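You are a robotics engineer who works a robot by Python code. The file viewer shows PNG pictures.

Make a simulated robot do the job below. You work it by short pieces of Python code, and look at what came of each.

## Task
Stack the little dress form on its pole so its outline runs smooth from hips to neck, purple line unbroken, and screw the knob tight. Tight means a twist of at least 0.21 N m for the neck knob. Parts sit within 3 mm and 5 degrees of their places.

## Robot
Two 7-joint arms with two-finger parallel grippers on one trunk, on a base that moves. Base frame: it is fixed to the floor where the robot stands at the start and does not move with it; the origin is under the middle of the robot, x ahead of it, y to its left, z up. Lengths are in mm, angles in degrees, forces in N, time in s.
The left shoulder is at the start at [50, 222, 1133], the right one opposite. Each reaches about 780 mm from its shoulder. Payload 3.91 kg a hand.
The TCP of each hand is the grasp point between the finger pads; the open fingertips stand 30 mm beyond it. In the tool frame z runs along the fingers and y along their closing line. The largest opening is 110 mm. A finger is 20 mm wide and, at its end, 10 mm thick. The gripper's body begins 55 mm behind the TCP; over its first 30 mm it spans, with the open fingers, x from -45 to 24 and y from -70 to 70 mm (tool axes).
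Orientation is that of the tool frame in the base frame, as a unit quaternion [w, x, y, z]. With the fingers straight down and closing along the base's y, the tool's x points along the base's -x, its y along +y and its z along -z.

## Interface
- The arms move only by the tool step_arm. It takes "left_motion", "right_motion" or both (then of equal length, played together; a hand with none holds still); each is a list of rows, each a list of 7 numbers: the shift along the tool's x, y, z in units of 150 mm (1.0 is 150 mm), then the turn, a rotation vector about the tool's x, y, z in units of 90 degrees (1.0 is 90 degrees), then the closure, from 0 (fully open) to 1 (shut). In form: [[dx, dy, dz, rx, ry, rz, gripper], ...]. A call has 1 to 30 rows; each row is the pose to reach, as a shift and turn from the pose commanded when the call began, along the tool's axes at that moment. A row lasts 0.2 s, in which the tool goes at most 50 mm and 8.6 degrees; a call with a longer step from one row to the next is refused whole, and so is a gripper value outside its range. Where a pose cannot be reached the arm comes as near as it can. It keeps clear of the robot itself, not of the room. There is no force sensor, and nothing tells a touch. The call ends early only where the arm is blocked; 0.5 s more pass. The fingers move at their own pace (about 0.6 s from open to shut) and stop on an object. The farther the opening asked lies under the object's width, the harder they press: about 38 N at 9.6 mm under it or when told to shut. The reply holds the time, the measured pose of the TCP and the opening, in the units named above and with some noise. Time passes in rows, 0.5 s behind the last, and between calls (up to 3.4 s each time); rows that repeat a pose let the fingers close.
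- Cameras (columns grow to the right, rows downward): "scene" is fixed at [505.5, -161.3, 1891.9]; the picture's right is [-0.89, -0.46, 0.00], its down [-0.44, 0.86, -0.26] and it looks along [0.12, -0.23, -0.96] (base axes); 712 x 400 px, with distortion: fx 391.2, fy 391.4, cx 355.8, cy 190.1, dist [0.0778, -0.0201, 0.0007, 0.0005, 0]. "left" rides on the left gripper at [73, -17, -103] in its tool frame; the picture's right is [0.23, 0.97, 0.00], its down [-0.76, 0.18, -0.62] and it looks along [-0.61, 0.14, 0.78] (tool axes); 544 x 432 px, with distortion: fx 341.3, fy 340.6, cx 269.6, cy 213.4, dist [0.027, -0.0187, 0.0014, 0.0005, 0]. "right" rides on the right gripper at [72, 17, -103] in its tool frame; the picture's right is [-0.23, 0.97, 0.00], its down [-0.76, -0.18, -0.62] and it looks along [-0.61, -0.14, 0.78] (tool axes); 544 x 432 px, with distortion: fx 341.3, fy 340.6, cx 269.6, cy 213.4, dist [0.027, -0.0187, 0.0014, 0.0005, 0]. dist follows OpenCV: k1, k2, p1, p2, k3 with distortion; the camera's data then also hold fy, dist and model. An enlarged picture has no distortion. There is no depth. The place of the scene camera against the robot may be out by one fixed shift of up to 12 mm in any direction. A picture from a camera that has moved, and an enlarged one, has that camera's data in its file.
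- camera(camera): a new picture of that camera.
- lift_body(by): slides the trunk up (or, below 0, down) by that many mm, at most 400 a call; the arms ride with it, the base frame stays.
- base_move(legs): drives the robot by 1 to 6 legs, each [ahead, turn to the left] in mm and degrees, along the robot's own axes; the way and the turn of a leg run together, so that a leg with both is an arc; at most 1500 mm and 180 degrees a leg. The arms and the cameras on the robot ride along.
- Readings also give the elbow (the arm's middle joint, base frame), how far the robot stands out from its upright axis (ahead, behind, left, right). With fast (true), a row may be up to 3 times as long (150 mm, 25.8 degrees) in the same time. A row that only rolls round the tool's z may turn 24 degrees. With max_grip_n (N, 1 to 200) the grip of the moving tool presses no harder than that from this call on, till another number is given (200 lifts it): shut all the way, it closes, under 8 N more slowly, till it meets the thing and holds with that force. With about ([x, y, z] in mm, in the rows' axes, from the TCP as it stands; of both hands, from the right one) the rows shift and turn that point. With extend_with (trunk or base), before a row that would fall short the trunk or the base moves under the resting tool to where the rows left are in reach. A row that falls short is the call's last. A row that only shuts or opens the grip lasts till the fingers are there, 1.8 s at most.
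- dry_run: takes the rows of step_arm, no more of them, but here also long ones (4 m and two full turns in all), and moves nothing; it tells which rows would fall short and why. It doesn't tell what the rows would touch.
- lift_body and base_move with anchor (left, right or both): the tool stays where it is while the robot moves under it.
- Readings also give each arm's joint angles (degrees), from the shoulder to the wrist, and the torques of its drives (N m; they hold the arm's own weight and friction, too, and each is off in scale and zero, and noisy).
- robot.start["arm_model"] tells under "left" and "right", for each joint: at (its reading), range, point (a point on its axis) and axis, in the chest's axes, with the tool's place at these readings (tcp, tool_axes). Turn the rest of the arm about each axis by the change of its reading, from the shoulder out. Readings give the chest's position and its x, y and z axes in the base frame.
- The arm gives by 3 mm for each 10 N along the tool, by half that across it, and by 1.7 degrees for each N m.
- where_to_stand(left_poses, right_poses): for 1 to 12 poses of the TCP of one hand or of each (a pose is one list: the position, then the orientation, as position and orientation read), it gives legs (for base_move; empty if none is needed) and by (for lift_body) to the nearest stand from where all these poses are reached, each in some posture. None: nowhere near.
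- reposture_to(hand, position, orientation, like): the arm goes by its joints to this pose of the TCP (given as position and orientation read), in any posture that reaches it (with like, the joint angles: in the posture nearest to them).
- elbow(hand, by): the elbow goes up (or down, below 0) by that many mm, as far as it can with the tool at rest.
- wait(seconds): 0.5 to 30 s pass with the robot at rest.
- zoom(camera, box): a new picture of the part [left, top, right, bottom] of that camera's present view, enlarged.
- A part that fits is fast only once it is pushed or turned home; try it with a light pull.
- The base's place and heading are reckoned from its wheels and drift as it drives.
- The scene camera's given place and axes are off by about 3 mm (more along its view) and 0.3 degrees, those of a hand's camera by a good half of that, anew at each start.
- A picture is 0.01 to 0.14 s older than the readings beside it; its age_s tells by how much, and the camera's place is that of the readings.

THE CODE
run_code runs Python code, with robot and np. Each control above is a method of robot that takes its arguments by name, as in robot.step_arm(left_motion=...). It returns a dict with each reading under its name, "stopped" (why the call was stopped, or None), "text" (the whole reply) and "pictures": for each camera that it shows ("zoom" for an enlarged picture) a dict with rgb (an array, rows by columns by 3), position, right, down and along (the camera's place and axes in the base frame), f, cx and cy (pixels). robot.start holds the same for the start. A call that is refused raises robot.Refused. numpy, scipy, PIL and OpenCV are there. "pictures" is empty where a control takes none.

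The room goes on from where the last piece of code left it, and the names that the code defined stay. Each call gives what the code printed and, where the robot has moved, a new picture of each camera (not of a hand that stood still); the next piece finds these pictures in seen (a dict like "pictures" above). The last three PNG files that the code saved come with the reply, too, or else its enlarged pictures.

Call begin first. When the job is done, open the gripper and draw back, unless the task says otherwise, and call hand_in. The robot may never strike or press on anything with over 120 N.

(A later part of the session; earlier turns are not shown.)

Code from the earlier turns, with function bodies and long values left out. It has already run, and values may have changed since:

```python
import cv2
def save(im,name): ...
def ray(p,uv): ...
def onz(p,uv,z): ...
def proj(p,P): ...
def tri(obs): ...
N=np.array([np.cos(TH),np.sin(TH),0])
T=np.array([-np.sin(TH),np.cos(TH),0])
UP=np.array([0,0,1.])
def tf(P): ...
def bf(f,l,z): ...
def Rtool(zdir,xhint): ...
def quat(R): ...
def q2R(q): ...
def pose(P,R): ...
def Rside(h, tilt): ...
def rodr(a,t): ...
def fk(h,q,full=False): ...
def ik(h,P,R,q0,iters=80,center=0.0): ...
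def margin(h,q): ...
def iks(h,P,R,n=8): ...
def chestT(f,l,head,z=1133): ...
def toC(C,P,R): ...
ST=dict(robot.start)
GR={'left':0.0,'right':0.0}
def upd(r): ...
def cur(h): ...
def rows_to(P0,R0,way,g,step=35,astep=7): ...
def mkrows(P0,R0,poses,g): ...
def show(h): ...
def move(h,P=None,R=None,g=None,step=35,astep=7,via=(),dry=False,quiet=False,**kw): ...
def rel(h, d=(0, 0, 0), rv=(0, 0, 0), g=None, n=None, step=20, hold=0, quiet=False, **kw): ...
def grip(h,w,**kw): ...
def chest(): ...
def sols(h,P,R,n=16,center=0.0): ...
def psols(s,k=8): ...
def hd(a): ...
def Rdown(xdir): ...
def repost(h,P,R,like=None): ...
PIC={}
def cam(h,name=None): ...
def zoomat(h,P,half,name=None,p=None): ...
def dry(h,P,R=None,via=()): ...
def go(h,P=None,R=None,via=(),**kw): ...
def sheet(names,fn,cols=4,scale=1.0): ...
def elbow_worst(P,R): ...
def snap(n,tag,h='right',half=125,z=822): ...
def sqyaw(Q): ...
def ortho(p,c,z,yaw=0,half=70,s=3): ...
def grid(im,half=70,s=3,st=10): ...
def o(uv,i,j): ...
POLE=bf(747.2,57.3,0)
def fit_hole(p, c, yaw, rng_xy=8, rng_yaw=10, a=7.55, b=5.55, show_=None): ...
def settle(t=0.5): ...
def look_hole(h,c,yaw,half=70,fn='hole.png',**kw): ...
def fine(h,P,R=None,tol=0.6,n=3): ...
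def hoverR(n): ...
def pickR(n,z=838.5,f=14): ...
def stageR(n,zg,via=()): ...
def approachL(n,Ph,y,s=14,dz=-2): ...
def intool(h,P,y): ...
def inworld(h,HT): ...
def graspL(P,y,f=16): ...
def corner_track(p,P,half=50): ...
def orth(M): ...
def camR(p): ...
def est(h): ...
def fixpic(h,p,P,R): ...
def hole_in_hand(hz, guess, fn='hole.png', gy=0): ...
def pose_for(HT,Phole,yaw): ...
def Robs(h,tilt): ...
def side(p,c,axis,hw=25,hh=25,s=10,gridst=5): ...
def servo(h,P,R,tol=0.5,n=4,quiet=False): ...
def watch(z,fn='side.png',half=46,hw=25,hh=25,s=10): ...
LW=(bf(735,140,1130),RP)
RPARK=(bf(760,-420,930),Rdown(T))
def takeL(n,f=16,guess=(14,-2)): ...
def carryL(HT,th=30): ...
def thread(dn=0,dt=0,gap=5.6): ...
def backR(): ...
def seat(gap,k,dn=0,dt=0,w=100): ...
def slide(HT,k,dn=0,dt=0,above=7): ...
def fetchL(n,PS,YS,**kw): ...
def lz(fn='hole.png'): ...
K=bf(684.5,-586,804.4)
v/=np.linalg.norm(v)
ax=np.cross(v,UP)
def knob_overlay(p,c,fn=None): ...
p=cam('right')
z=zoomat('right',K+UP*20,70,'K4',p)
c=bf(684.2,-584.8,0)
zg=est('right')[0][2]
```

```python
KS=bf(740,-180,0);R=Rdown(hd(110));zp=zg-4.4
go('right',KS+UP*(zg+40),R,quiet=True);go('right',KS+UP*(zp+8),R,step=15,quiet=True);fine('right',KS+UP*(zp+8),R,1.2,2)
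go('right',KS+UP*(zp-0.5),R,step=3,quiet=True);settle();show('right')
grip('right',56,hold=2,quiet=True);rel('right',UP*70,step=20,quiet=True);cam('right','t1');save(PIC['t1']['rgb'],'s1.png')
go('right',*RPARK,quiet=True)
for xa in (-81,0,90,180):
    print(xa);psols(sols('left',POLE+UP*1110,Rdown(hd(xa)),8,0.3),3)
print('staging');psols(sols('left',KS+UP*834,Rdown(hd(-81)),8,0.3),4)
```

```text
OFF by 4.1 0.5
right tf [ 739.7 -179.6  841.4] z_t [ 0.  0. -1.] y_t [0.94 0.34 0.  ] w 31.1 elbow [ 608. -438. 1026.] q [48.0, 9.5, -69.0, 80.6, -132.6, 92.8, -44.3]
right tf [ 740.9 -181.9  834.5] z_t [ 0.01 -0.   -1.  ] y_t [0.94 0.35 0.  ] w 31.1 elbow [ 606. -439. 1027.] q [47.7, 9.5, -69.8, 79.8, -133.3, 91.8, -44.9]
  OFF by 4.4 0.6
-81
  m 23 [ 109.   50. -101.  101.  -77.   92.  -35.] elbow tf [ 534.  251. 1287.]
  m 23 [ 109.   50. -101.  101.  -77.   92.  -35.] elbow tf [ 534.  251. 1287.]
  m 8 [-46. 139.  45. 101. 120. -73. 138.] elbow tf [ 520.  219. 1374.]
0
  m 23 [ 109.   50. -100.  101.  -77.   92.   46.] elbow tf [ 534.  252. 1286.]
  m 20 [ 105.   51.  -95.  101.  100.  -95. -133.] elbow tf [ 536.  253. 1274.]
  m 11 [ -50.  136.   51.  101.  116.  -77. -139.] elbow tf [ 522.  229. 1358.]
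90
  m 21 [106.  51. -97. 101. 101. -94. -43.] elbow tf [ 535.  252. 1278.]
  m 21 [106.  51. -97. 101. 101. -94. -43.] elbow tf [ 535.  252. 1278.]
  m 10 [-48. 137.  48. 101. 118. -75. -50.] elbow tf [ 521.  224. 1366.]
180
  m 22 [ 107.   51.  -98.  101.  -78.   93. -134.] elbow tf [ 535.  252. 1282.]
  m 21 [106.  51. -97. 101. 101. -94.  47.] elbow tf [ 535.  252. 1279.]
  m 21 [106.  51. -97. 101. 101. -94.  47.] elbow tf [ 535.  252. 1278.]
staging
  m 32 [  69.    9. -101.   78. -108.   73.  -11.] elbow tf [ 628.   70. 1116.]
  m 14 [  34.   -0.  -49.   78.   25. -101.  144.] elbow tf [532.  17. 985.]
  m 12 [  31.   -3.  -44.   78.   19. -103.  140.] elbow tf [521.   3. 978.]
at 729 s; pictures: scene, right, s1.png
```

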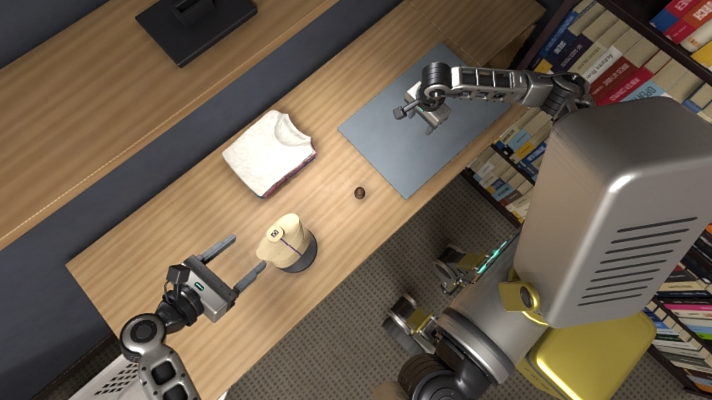

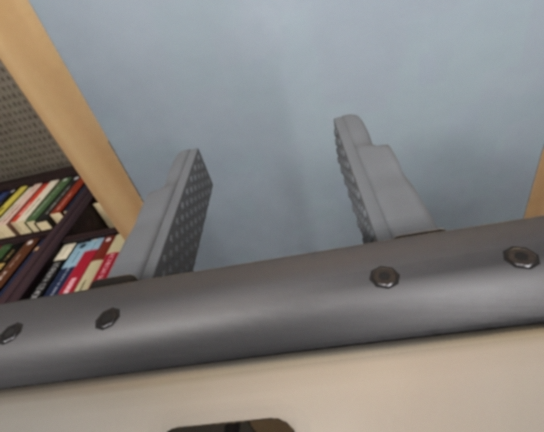

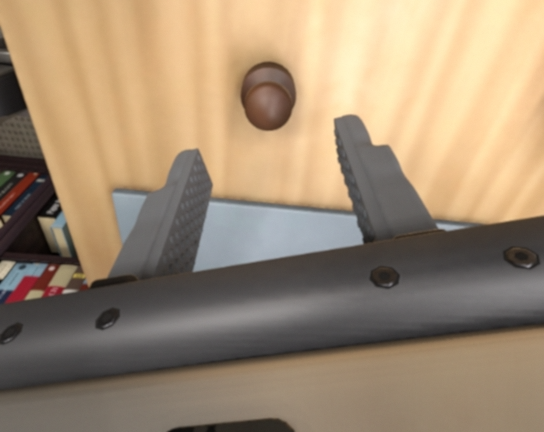

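```python
XA=279.0
go('left',POLE+UP*1135,Rdown(hd(XA)),via=[(bf(740,100,1150),Rside(hd(-81),30))],g=1-60/110,max_grip_n=12)
def roll(h,deg,g=None,dz=0,per=20,hold=0,**kw):
    # deg>0: clockwise seen from above (positive about the tool's z); dz>0 down along the tool
    global XA
    if g is None:g=GR[h]
    GR[h]=g;n=max(1,int(np.ceil(abs(deg)/per)))
    rows=[[0,0,dz*i/n/150,0,0,deg*i/n/90,float(g)] for i in range(1,n+1)];rows+=[rows[-1]]*hold
    r=upd(robot.step_arm(**{h+'_motion':rows},**kw));XA-=deg
    return r
SV=[]
for k in range(4):
    if k:r=roll('left',90)
    settle();P0,R0,p=est('left');z=zoomat('left',POLE+UP*1066,55,'sv%d'%k,p)
    z=fixpic('left',z,P0,R0);Ph,yh,im=fit_hole(z,POLE+UP*1066,9,rng_xy=4,rng_yaw=4);PIC['sv%d'%k]=z;SV.append(im)
    print(k,XA,tf(P0),'hole',tf(Ph),round(yh,1),ST['left_joint angles'],ST['left_joint torques'][-1])
print(r['text'])
save(np.vstack([np.hstack(SV[:2]),np.hstack(SV[2:])]),'s1.png')
```

```text
left tf [ 746.8   56.8 1133.2] z_t [ 0.01  0.   -1.  ] y_t [-0.99 -0.16 -0.01] w 61.8 elbow [ 524.  242. 1336.] q [122.9, 47.5, -115.0, 100.2, 111.0, -86.7, 142.5]
0 279.0 [ 746.64   56.92 1133.43] hole [ 748.23   58.67 1066.  ] 8.1 [122.9, 47.5, -115.0, 100.2, 111.0, -86.7, 142.6] 0.16
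1 189.0 [ 747.07   57.71 1134.14] hole [ 744.53   57.69 1066.  ] 8.4 [118.0, 48.9, -107.9, 100.0, 108.1, -90.4, 53.5] 0.21
2 99.0 [ 747.69   57.26 1134.46] hole [ 743.02   61.08 1066.  ] 8.2 [112.2, 49.6, -100.2, 99.6, 105.2, -94.3, -35.4] 0.14
3 9.0 [ 746.02   57.57 1133.29] hole [ 743.65   62.44 1066.  ] 8.3 [108.4, 50.1, -95.6, 100.1, 103.0, -96.4, -124.6] 0.14
clock: 737.2
left_position: [717.1, -213.3, 1133.2]
left_orientation: [0.0, 0.994, -0.105, 0.001]
left_width: 59.9
left_joint angles: [108.4, 50.1, -95.6, 100.0, 103.0, -96.4, -124.8]
left_joint torques: [10.41, -1.11, 6.78, -1.26, -0.13, -0.01, 0.13]
left_elbow: [587.0, 43.2, 1285.6]
right_position: [558.5, -664.5, 926.2]
right_orientation: [-0.003, 0.825, 0.565, 0.001]
right_width: 56.1
right_joint angles: [45.2, 47.7, -51.4, 103.6, -116.8, 98.2, -42.2]
right_joint torques: [10.4, 3.33, 4.91, 2.37, 0.03, -0.02, 0.01]
right_elbow: [297.5, -777.7, 1082.8]
left joints allow a turn about the tool's z of: [40.0, -300.0]
trunk travel left (down, up): [-465.0, 18.0]
robot x, y, heading: [222.4, -306.4, -17.1]
stands out: [543.0, 293.0, 503.0, 506.0]
chest position: [222.9, -302.8, 1223.5]
chest axes: [[0.9546, -0.2978, 0.0], [0.2978, 0.9546, 0.0], [0.0, 0.0, 1.0]]
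at 738 s; pictures: scene, left, s1.png
```

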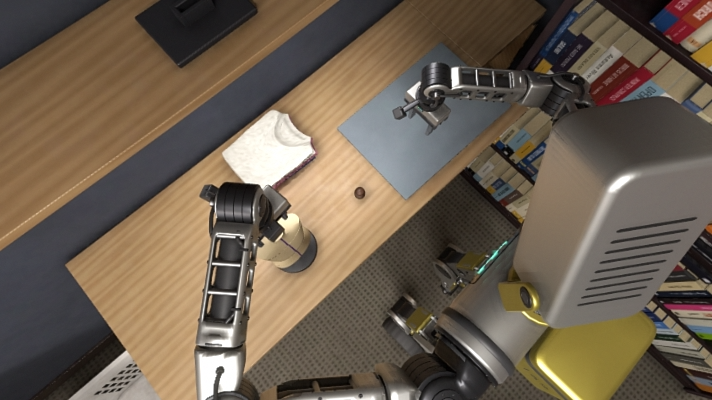

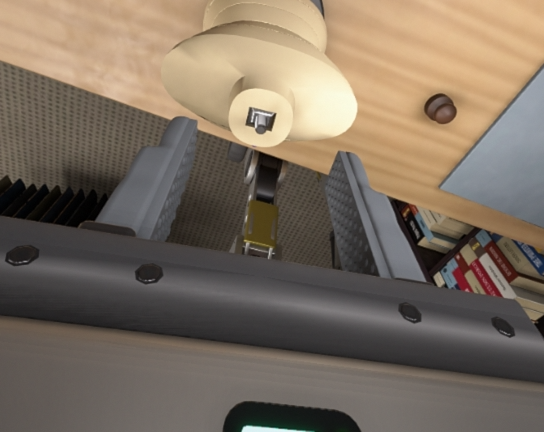

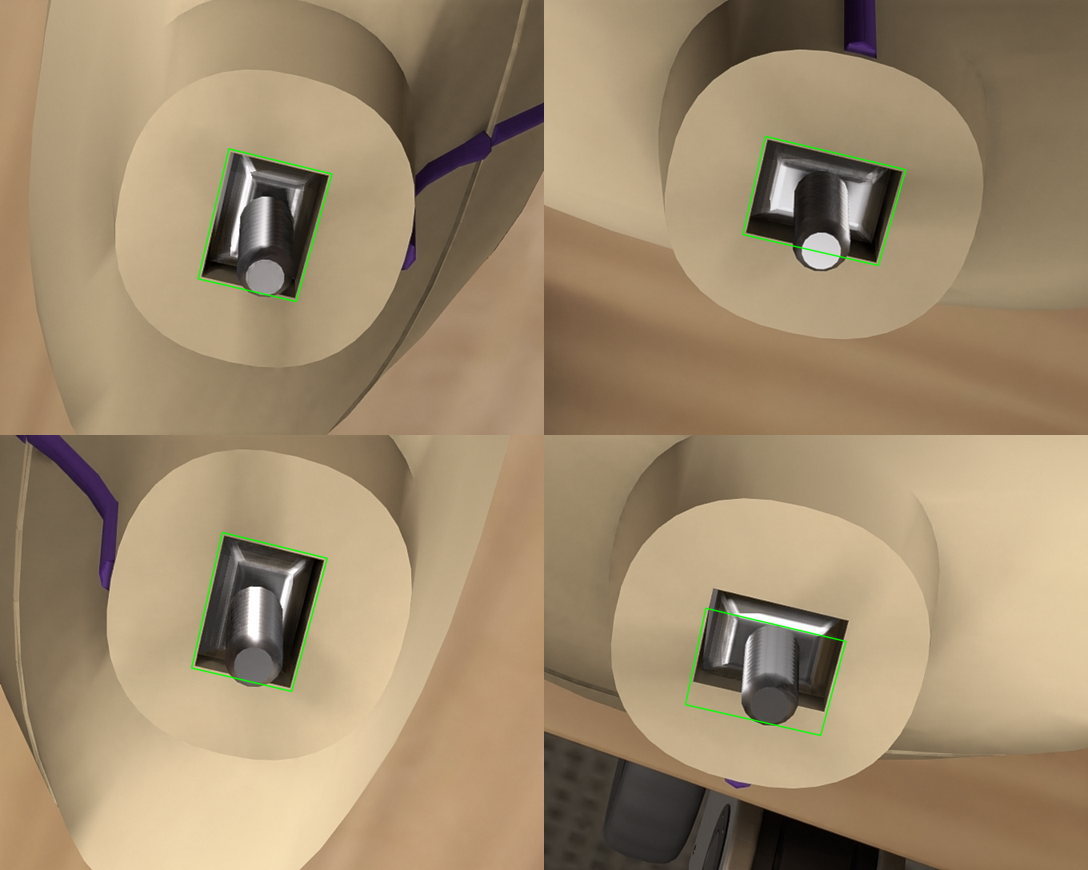

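```python
uvs=[(264,277),(820-544,250),(253,665-435),(769-544,705-435)]
W=np.array([onz(PIC['sv%d'%k],uvs[k],1078) for k in range(4)]);print(tf(W));STUD=W.mean(0);print('stud',tf(STUD))
BIAS=np.mean([Rdown(hd(279-90*k)).T@(W[k]-STUD) for k in range(4)],0);print('bias in tool',BIAS,[ (Rdown(hd(279-90*k)).T@(W[k]-STUD))[:2] for k in range(4)])
roll('left',-180)
go('left',KS+UP*890,Rdown(hd(XA)),via=[(bf(747,40,1150),Rdown(hd(XA))),(bf(740,-170,1140),Rdown(hd(XA)))],step=30)
settle();P0,R0,p=est('left');z=fixpic('left',zoomat('left',KS+UP*820,70,'K5',p),P0,R0)
knob_overlay(z,KS+UP*800+R0@BIAS,'hole.png');
```

```text
[[ 747.97   58.6  1078.  ]
 [ 744.58   57.37 1078.  ]
 [ 742.92   60.59 1078.  ]
 [ 745.71   62.37 1078.  ]]
stud [ 745.29   59.73 1078.  ]
bias in tool [ 1.16 -2.36  0.  ] [array([ 1.54, -2.47]), array([ 1.08, -2.22]), array([ 1.22, -2.21]), array([ 0.82, -2.54])]
left tf [ 741.  -181.2  890.6] z_t [ 0.01 -0.01 -1.  ] y_t [-0.15  0.99 -0.01] w 59.9 elbow [ 649.   55. 1220.] q [91.8, 6.1, -119.6, 84.8, 94.7, -60.7, 82.3]
at 744 s; pictures: scene, left, hole.png
```

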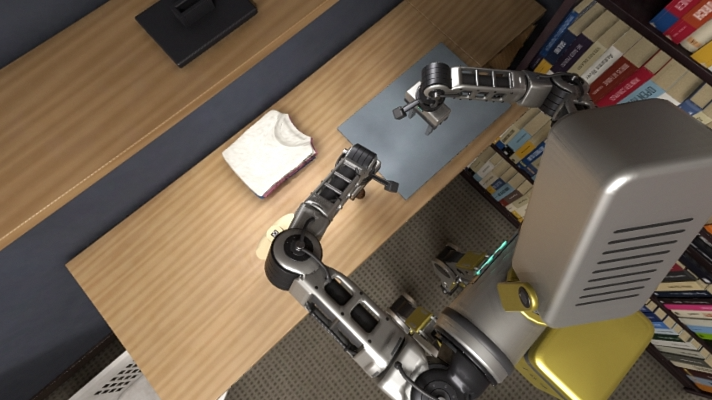

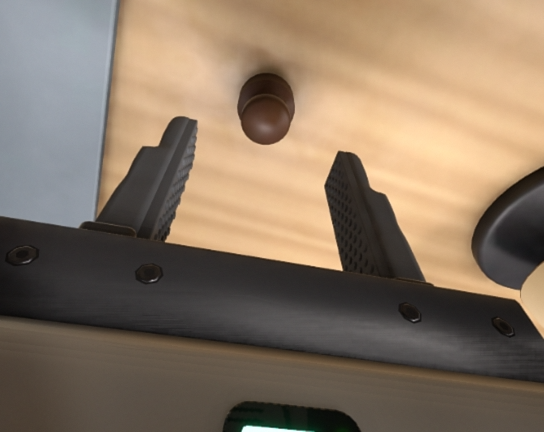

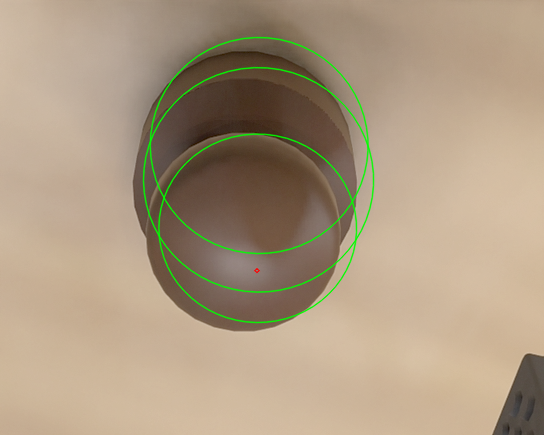

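```python
KC=KS+R0@np.array([-2.1,-1.6,0])*[1,1,0]
go('left',KC+UP*850,Rdown(hd(XA)),step=15,quiet=True);servo('left',KC+UP*833.5,Rdown(hd(XA)),n=3);show('left')
grip('left',0,max_grip_n=12,hold=3);cam('left','t1')
grip('left',46,hold=1,quiet=True)
roll('left',-88,per=15);settle();show('left');cam('left','t2')
grip('left',0,hold=3);cam('left','t3')
sheet(['t1','t2','t3'],'s1.png',3)
```

```text
servo left-over [-0.08  0.67 -0.5 ] [0.24 0.11 0.02]
left tf [ 742.1 -181.1  832.7] z_t [-0.  0. -1.] y_t [-0.16  0.99  0.  ] w 59.9 elbow [ 647.   41. 1179.] q [83.9, 3.5, -121.8, 77.5, 90.9, -57.6, 80.8]
left tf [ 742.3 -181.2  832.9] z_t [-0.  0. -1.] y_t [-0.16  0.99  0.  ] w 30.6 elbow [ 647.   41. 1179.] q [83.9, 3.5, -121.7, 77.5, 90.9, -57.6, 80.7]
left tf [ 743.  -181.7  832.5] z_t [-0.  0. -1.] y_t [-0.99 -0.13  0.  ] w 46.0 elbow [ 648.   41. 1184.] q [84.6, 3.0, -123.2, 77.3, 92.1, -56.3, 169.0]
left tf [ 741.2 -180.4  834.9] z_t [-0.  0. -1.] y_t [-0.99 -0.13  0.  ] w 31.1 elbow [ 648.   41. 1184.] q [84.6, 2.9, -123.2, 77.4, 92.0, -56.3, 169.1]
at 757 s; pictures: scene, left, s1.png
```

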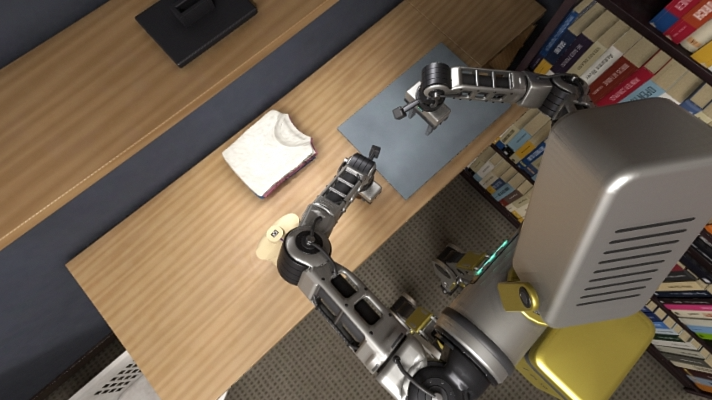

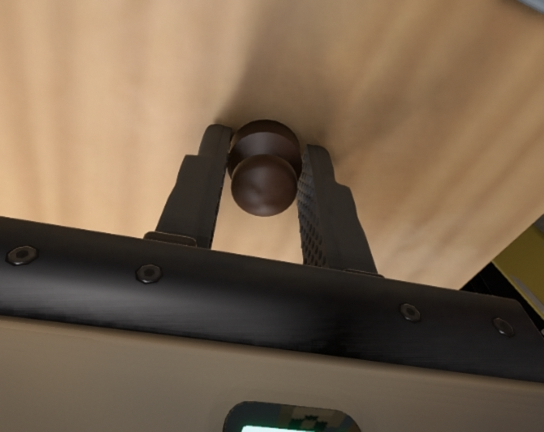

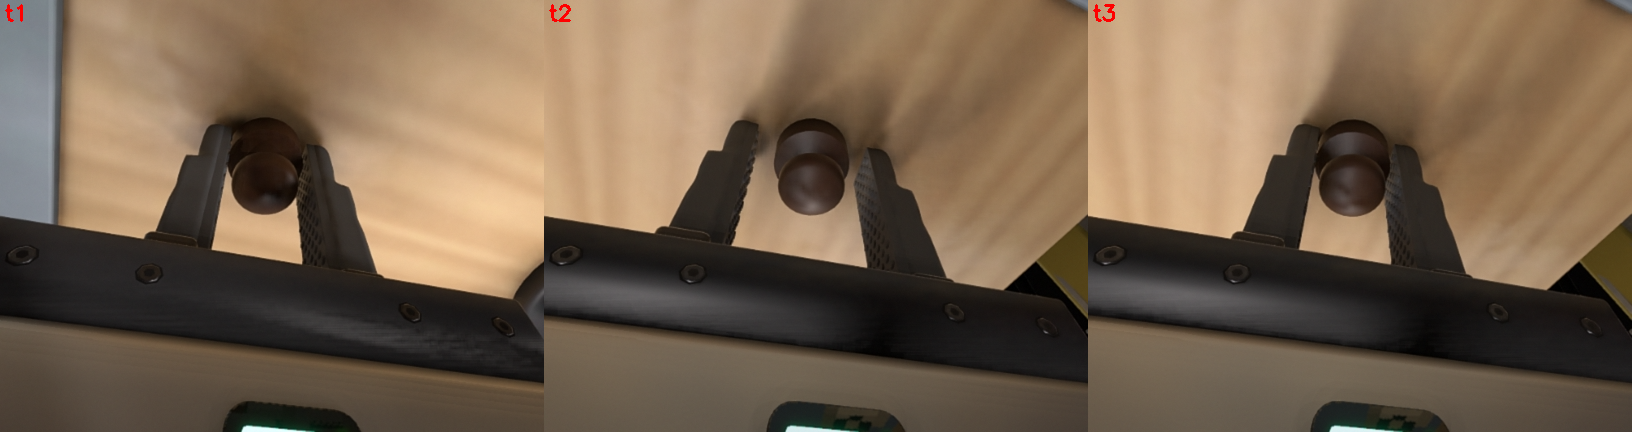

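```python
rel('left',UP*40,step=15,quiet=True);roll('left',7)
XA=270.0
STUD[2]=0
go('left',STUD+UP*1130,Rdown(hd(XA)),via=[(bf(740,-175,1000),Rdown(hd(XA))),(bf(740,-170,1145),Rdown(hd(XA))),(bf(745,40,1145),Rdown(hd(XA)))],step=30)
grip('right',100,quiet=True,max_grip_n=200)
go('right',bf(775,-130,1040),Robs(hd(99),68),via=[(bf(770,-300,1020),Rdown(N))],quiet=True)
XA=279.0;servo('left',STUD+UP*1116,Rdown(hd(XA)),n=4)
a=watch(1078,None);b=watch(1090,None,half=80,hw=50,hh=50,s=5);save(np.hstack([a,b]),'side.png');show('left')
```

```text
left tf [ 745.3   58.7 1130. ] z_t [ 0. -0. -1.] y_t [-1. -0. -0.] w 31.1 elbow [ 524.  249. 1309.] q [118.1, 49.3, -108.1, 100.1, 108.3, -90.5, 134.4]
servo left-over [0.64 0.53 0.13] [0.16 0.1  0.23]
left tf [ 745.3   59.7 1114.6] z_t [-0.01  0.01 -1.  ] y_t [-0.99 -0.16  0.  ] w 31.1 elbow [ 525.  245. 1307.] q [117.9, 49.0, -110.4, 100.6, 107.8, -88.5, 143.6]
at 774 s; pictures: scene, right, left, side.png
```

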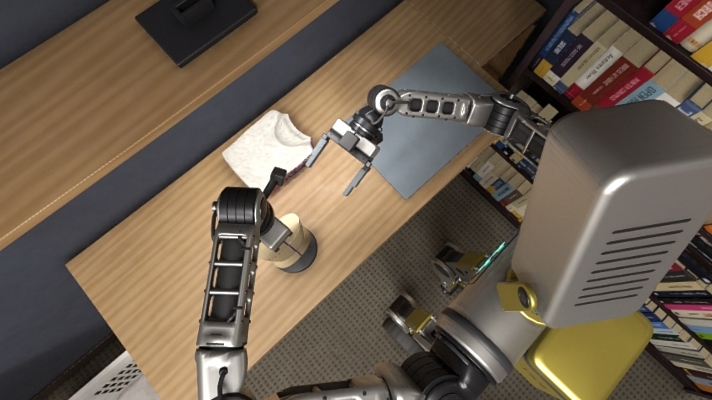

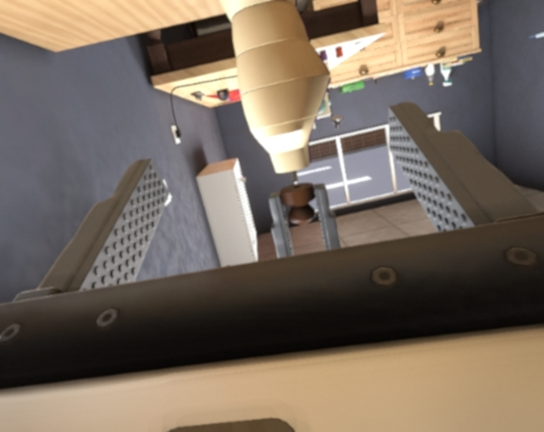

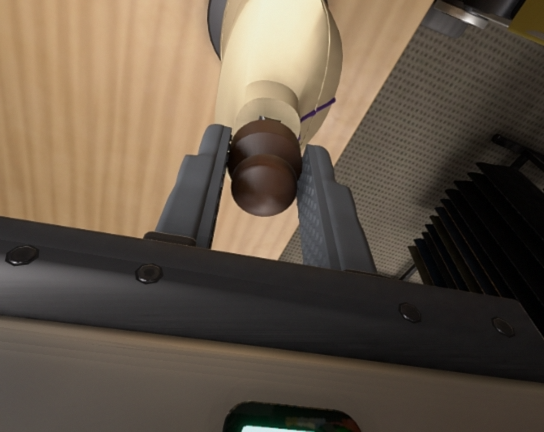

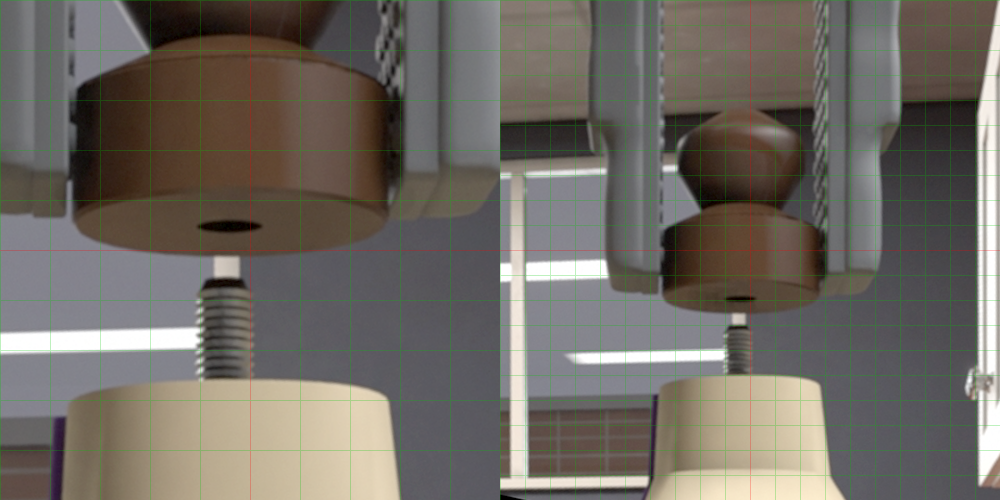

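```python
def watch2(z,a,half=46,hw=25,hh=25,s=10):
    p=cam('right');zz=zoomat('right',STUD+UP*z,half,'w',p);return side(zz,STUD+UP*z,hd(a-90),hw,hh,s)
OBS2=(STUD-hd(50)*150+UP*1045,Robs(hd(50),68))
go('right',*OBS2,via=[(STUD-hd(75)*170+UP*1045,Robs(hd(75),68))]);settle()
save(watch2(1078,50,half=55),'side.png')
```

```text
right tf [ 646.3  -55.2 1044.9] z_t [ 0.6   0.71 -0.37] y_t [-0.77  0.64  0.  ] w 99.4 elbow [ 673. -442. 1152.] q [78.0, 11.0, -104.8, 127.5, 1.3, -71.8, 89.2]
at 779 s; pictures: scene, right, side.png
```

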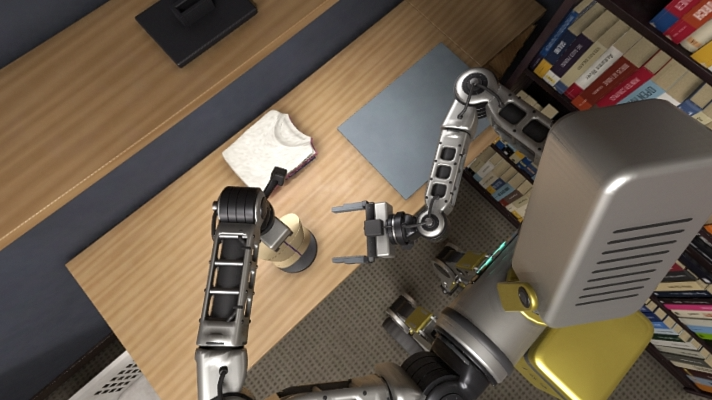

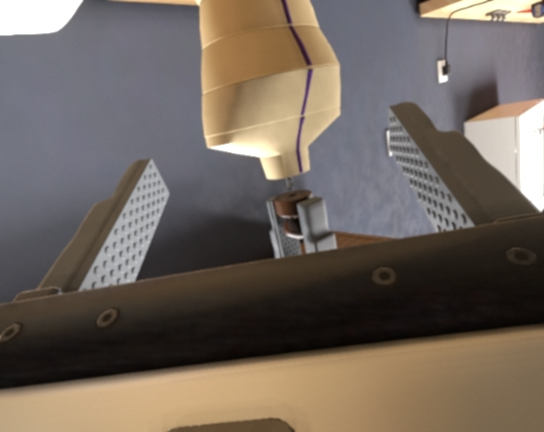

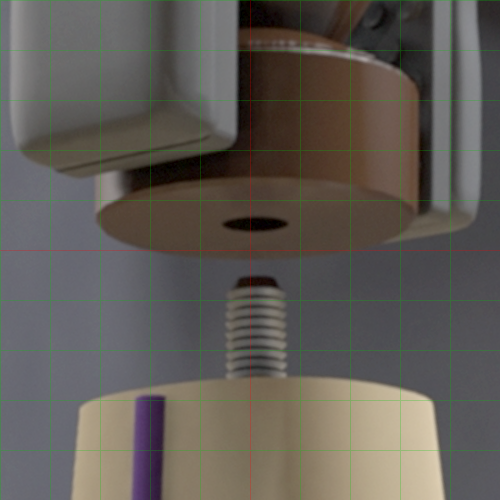

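```python
ims=[]
def w3(): return watch2(1072,50,half=55,hw=20,hh=17,s=10)
def tq(): return ST['left_joint torques']
rel('left',-hd(9)*0.5-hd(99)*0.6-UP*3.5,step=2,quiet=True);settle();ims.append(w3());print(tf(est('left')[0]),tq())
for i in range(3):
    rel('left',-UP*2,step=1,quiet=True);settle();ims.append(w3());print(tf(est('left')[0]),tq())
save(np.hstack(ims),'side.png')
```

```text
[ 744.74   58.95 1112.94] [10.51, -1.72, 6.55, -1.73, 0.0, 0.04, 0.11]
[ 745.1    59.09 1110.51] [10.67, -1.57, 6.36, -1.66, 0.04, 0.06, 0.11]
[ 745.57   59.35 1108.88] [10.52, -1.29, 6.4, -1.81, -0.15, 0.06, 0.14]
[ 745.36   59.08 1106.75] [10.33, -1.24, 6.66, -1.67, -0.01, 0.04, 0.16]
at 783 s; pictures: scene, left, side.png
```

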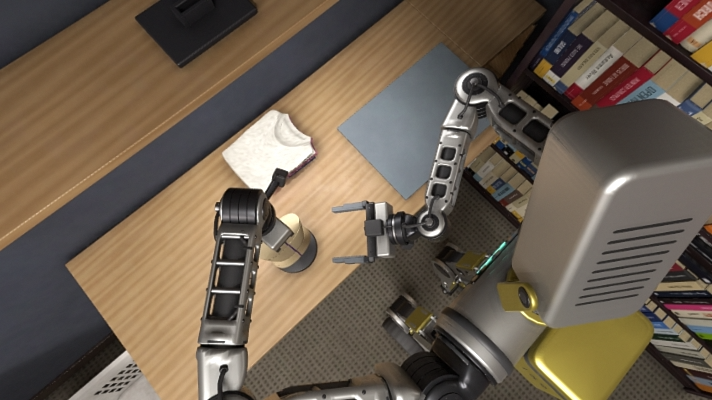

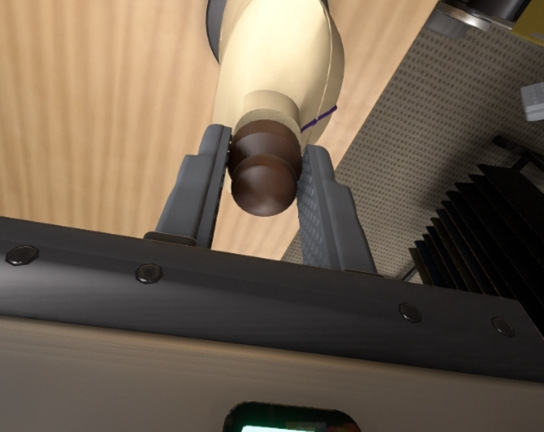

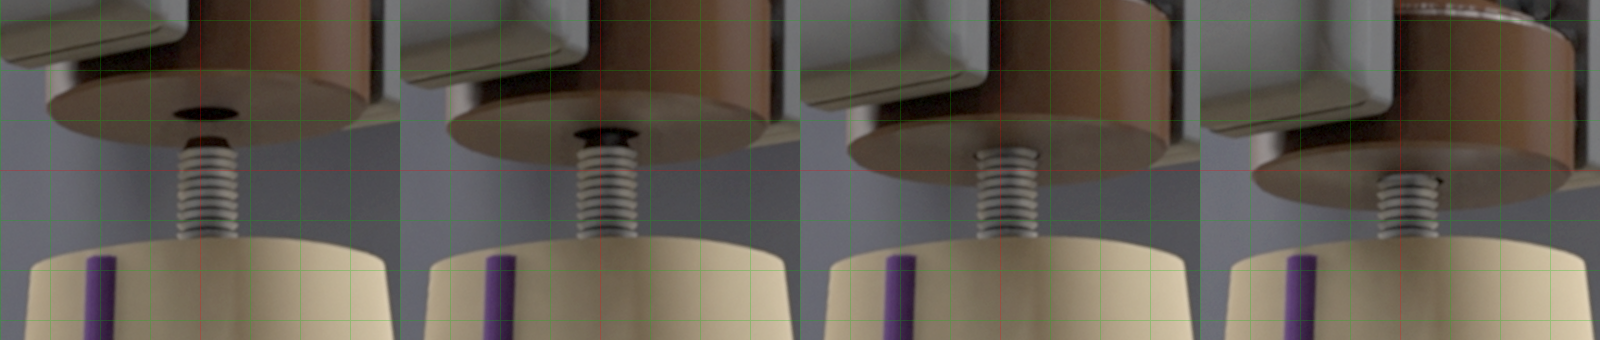

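```python
ims=[]
for i in range(3):
    rel('left',-UP*1.3+(hd(-40)*-0.2 if i==0 else 0),step=1,quiet=True);settle();ims.append(w3());print(tf(est('left')[0]),tq())
save(np.hstack(ims),'side.png')
```

```text
[ 746.25   59.21 1105.6 ] [10.71, -1.89, 6.12, -1.6, 0.04, 0.06, 0.09]
[ 746.13   60.14 1102.76] [10.85, -1.53, 6.57, -1.69, 0.04, 0.09, 0.11]
[ 744.96   58.59 1102.04] [10.28, -1.76, 6.2, -1.69, 0.01, 0.06, 0.12]
at 787 s; pictures: scene, left, side.png
```

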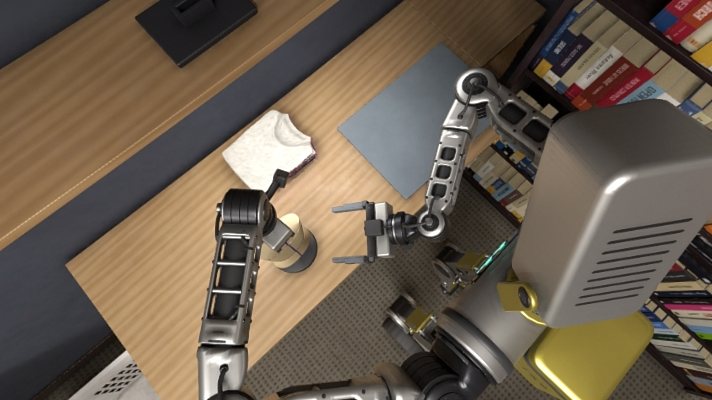

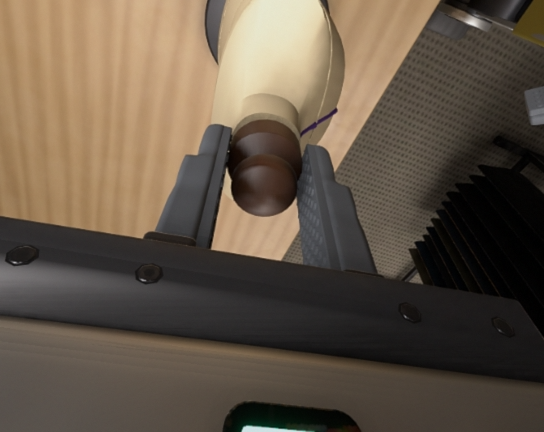

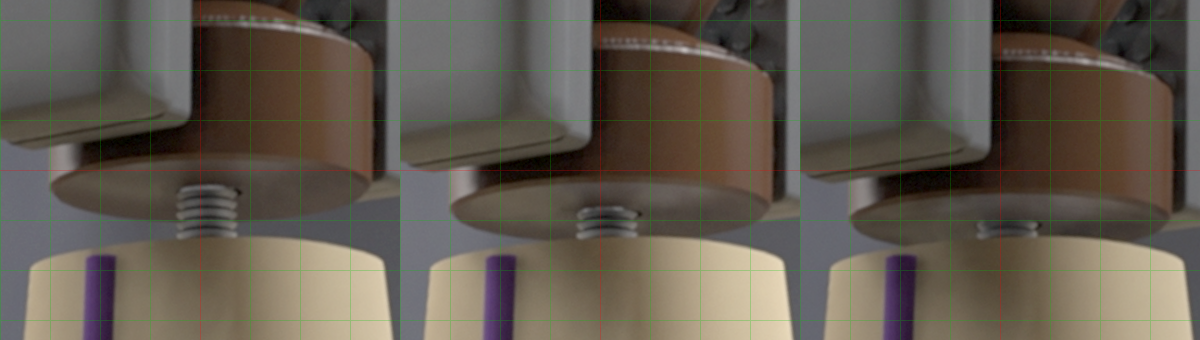

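```python
go('right',STUD-hd(50)*170+UP*1092,Robs(hd(50),64),quiet=True);settle()
def w3(): return watch2(1072,50,half=50,hw=20,hh=13,s=10)
ims=[w3()];print(tf(PIC['w']['position']))
for i in range(3):
    rel('left',-UP*1.0+(hd(-40)*-0.3 if i==0 else 0),step=1,quiet=True);settle();ims.append(w3());print(tf(est('left')[0]),tq())
save(np.hstack(ims),'side.png')
```

```text
[ 545.5  -156.18 1072.  ]
[ 744.49   59.53 1101.95] [10.48, -0.86, 6.28, -1.58, -0.16, -0.29, 0.17]
[ 744.     59.37 1100.85] [10.24, -2.05, 6.11, -1.85, 0.0, -0.06, 0.13]
[ 743.89   59.42 1100.87] [9.27, -1.8, 5.94, -1.35, 0.04, 0.07, 0.12]
at 791 s; pictures: scene, right, side.png
```

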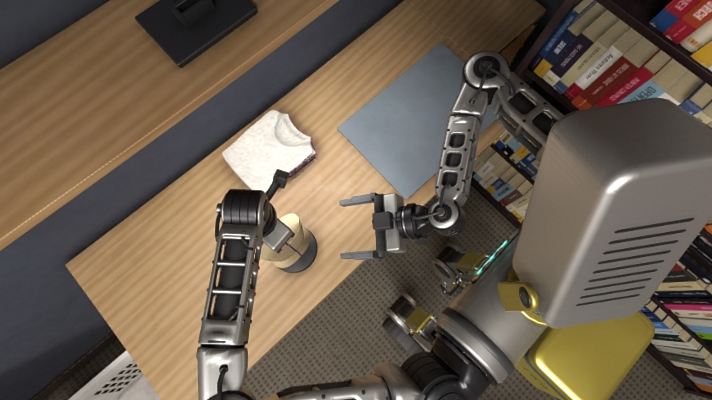

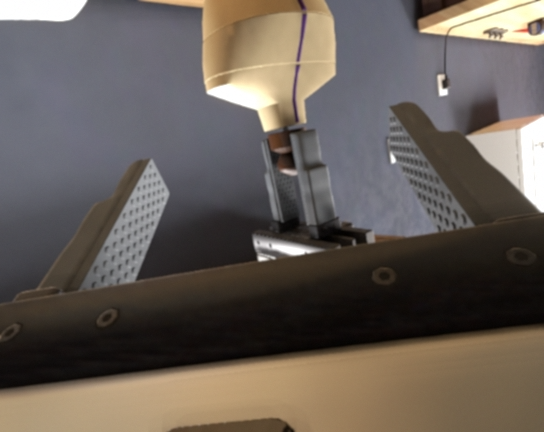

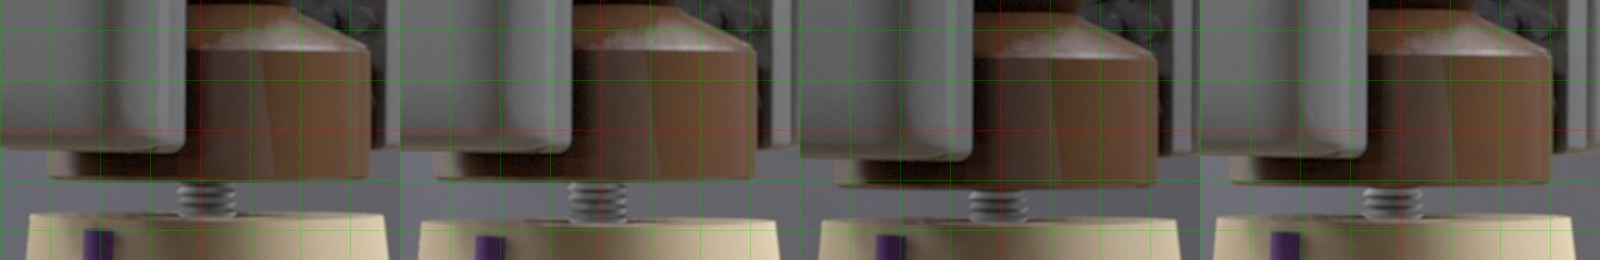

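```python
ims=[]
for i in range(3):
    r=roll('left',100,dz=0.3,per=12.5);settle();ims.append(w3());print(XA,tf(est('left')[0]),tq(),ST['left_joint angles'][-1],ST['left_width'])
save(np.hstack(ims),'side.png')
```

```text
179.0 [ 744.28   59.78 1100.03] [8.65, -1.08, 4.89, -1.1, 0.04, -0.04, 0.07] 45.1 31.1
79.0 [ 745.23   58.2  1100.13] [8.53, -1.08, 5.45, -0.8, 0.14, -0.02, 0.12] -54.7 31.0
-21.0 [ 744.82   58.64 1099.9 ] [9.31, -0.73, 5.97, -0.72, 0.13, 0.0, 0.12] -154.0 31.0
at 799 s; pictures: scene, left, side.png
```

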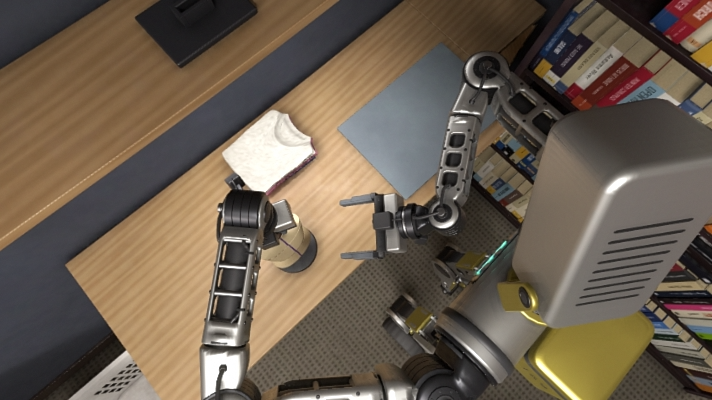

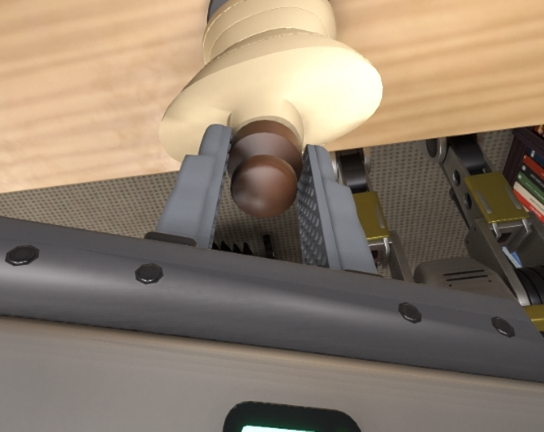

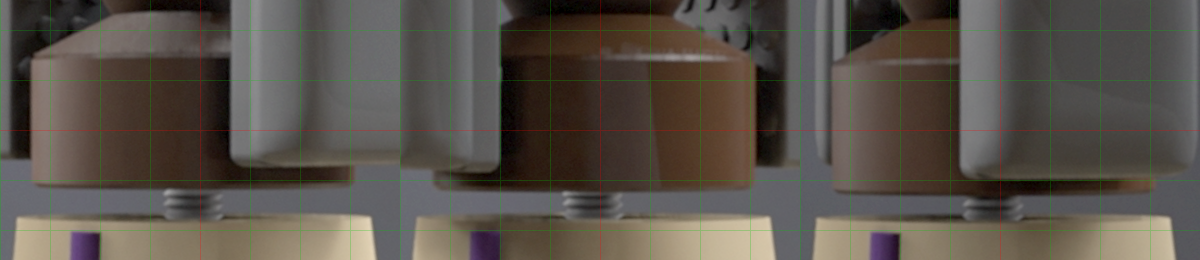

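```python
def regrip(up,to=285,f=12):
    rel('left',UP*up*0.4,quiet=True)
    grip('left',46,hold=1,quiet=True)
    rel('left',UP*up*0.6,quiet=True)
    roll('left',-(to-XA),per=20);settle();a=w3()
    grip('left',0,max_grip_n=f,hold=3,quiet=True);settle();b=w3()
    print('regrip',XA,tf(est('left')[0]),tq(),ST['left_joint angles'][-1],ST['left_width']);return [a,b]
ims=regrip(3.0)
save(np.hstack(ims),'side.png')
```

```text
regrip 285.0 [ 744.57   59.53 1101.88] [10.49, -1.66, 6.57, -1.75, -0.01, 0.1, 0.15] 150.2 31.2
at 807 s; pictures: scene, left, side.png
```

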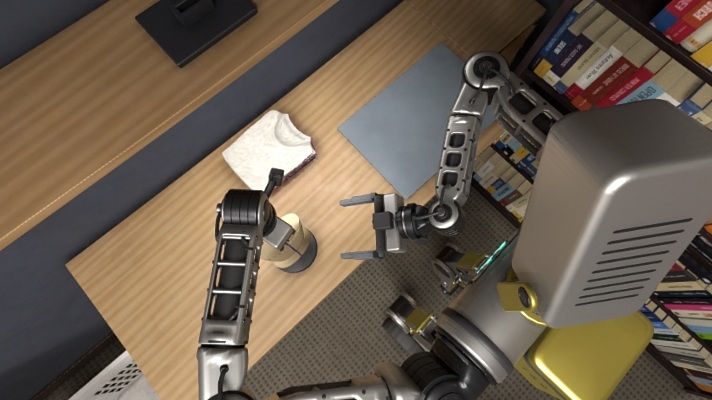

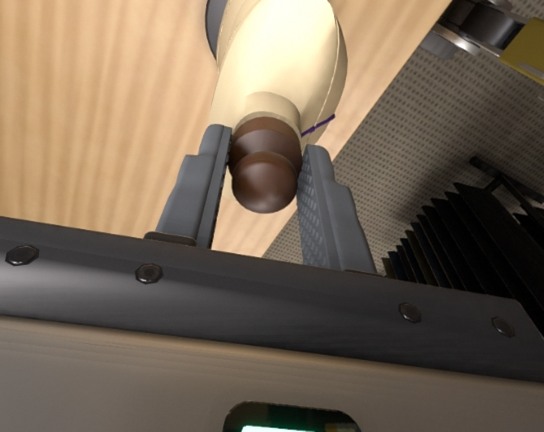

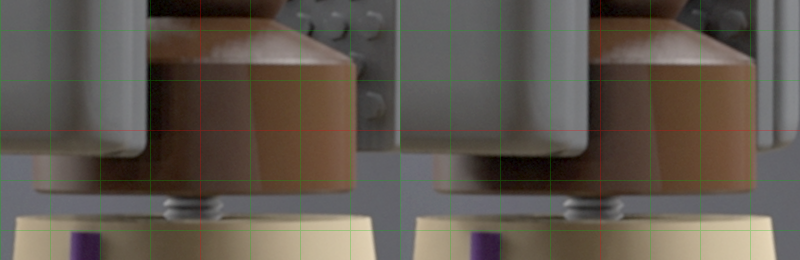

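```python
ims=[]
for i in range(3):
    r=roll('left',103,dz=0.35,per=13);settle();ims.append(w3());print(XA,tf(est('left')[0]),tq(),ST['left_joint angles'][-1],ST['left_width'])
save(np.hstack(ims),'side.png')
```

```text
182.0 [ 746.     58.87 1101.39] [10.08, -1.62, 6.47, -1.28, 0.07, -0.19, 0.06] 47.7 31.3
79.0 [ 744.48   58.78 1101.63] [10.04, -0.26, 5.83, -0.95, 0.07, -0.56, 0.11] -54.5 31.2
-24.0 [ 744.09   58.94 1099.76] [10.53, -0.73, 6.66, -0.94, 0.01, 0.07, 0.23] -157.0 31.2
at 814 s; pictures: scene, left, side.png
```

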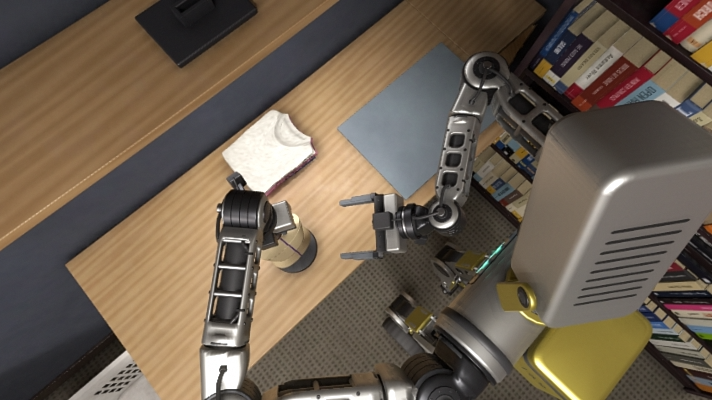

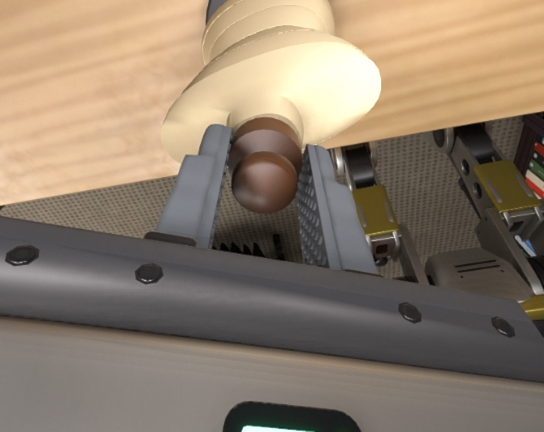

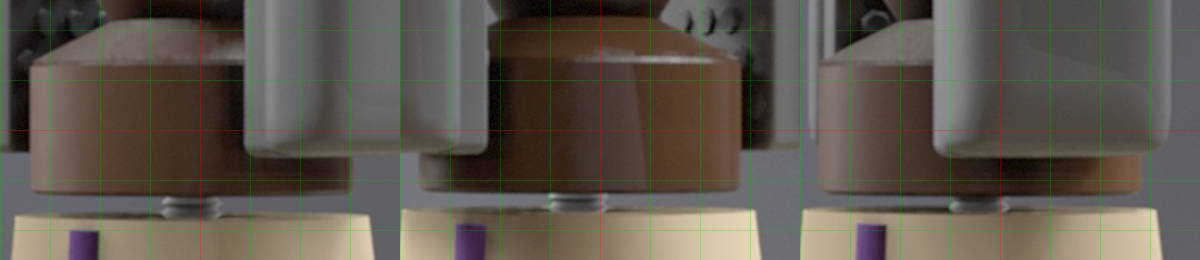

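```python
def t7(n=8):
    v=[]
    for i in range(n):
        upd(robot.wait(seconds=0.5));v.append(ST['left_joint torques'][-1])
    return round(float(np.mean(v)),3),round(float(np.std(v)),3)
ims=regrip(0.3)[1:];print('zero',t7())
for i in range(3):
    r=roll('left',103,dz=0.3,per=13);settle();ims.append(w3());print(XA,tf(est('left')[0]),t7(4),tq(),ST['left_joint angles'][-1],ST['left_width'])
save(np.hstack(ims),'side.png')
```

```text
regrip 285.0 [ 744.1    59.68 1100.  ] [10.4, -1.67, 6.57, -1.71, 0.04, 0.02, 0.17] 149.9 31.0
zero (0.13, 0.023)
182.0 [ 745.7    58.44 1100.34] (0.13, 0.029) [9.19, -0.91, 5.58, -1.32, 0.16, 0.0, 0.09] 47.7 31.3
79.0 [ 744.79   58.98 1100.35] (0.115, 0.04) [9.95, -0.74, 5.93, -1.7, -0.47, -0.02, 0.06] -54.6 31.2
-24.0 [ 744.3    59.29 1100.5 ] (0.143, 0.022) [10.74, -0.84, 6.88, -0.99, 0.03, 0.02, 0.18] -156.7 31.2
at 840 s; pictures: scene, side.png
```

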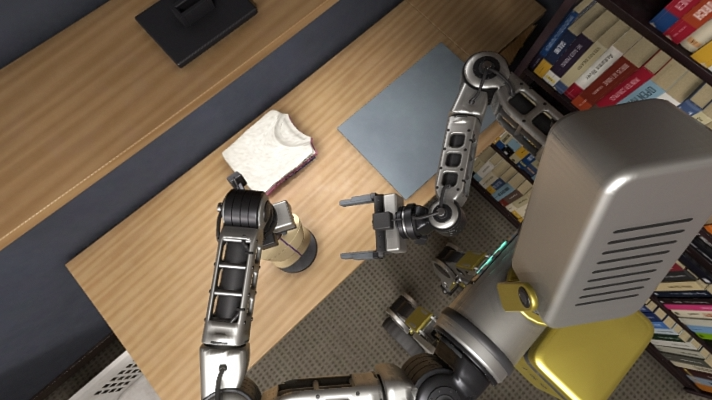

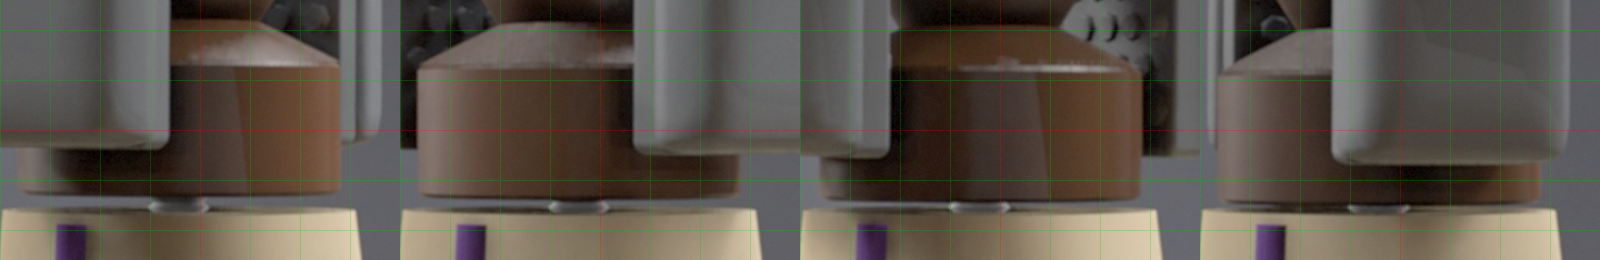

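```python
ims=regrip(0.3)[1:];z0=t7()[0];print('zero',z0)
for i in range(10):
    r=roll('left',100 if i==0 else 20,dz=0.3 if i==0 else 0.05,per=10);t=t7(4);ims.append(w3());print(XA,t,tq(),ST['left_joint angles'][-1],ST['left_width'])
    if abs(t[0]-0.128)>0.08:break
save(np.hstack(ims[-4:]),'side.png')
```

```text
regrip 285.0 [ 744.06   60.1  1100.12] [10.49, -1.92, 6.26, -1.66, 0.02, 0.04, 0.16] 150.1 31.1
zero 0.119
185.0 (0.133, 0.018) [10.53, -1.27, 7.12, -1.22, 0.03, -0.02, 0.11] 51.1 31.1
165.0 (0.165, 0.032) [10.71, -0.79, 6.85, -1.49, 0.01, -0.03, 0.15] 31.3 31.1
145.0 (0.122, 0.028) [10.15, -0.76, 6.41, -1.19, 0.17, -0.54, 0.09] 11.8 31.1
125.0 (0.145, 0.011) [10.66, -1.01, 6.66, -1.26, -0.03, 0.07, 0.13] -8.4 31.1
105.0 (0.163, 0.033) [10.43, -1.2, 6.64, -1.2, -0.01, -0.02, 0.15] -28.7 31.1
85.0 (0.103, 0.022) [9.49, -1.06, 5.77, -0.94, 0.1, 0.08, 0.07] -48.6 31.1
65.0 (0.107, 0.018) [9.62, -0.83, 6.02, -0.89, 0.03, 0.07, 0.13] -68.5 31.1
45.0 (0.098, 0.022) [9.39, -1.42, 6.19, -0.79, 0.01, 0.55, 0.09] -88.4 31.1
25.0 (0.117, 0.036) [9.91, -0.7, 5.91, -0.63, 0.11, 0.14, 0.16] -108.0 31.1
5.0 (0.098, 0.018) [9.51, -0.95, 5.98, -1.01, 0.08, 0.07, 0.1] -127.8 31.1
at 882 s; pictures: scene, left, side.png
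```

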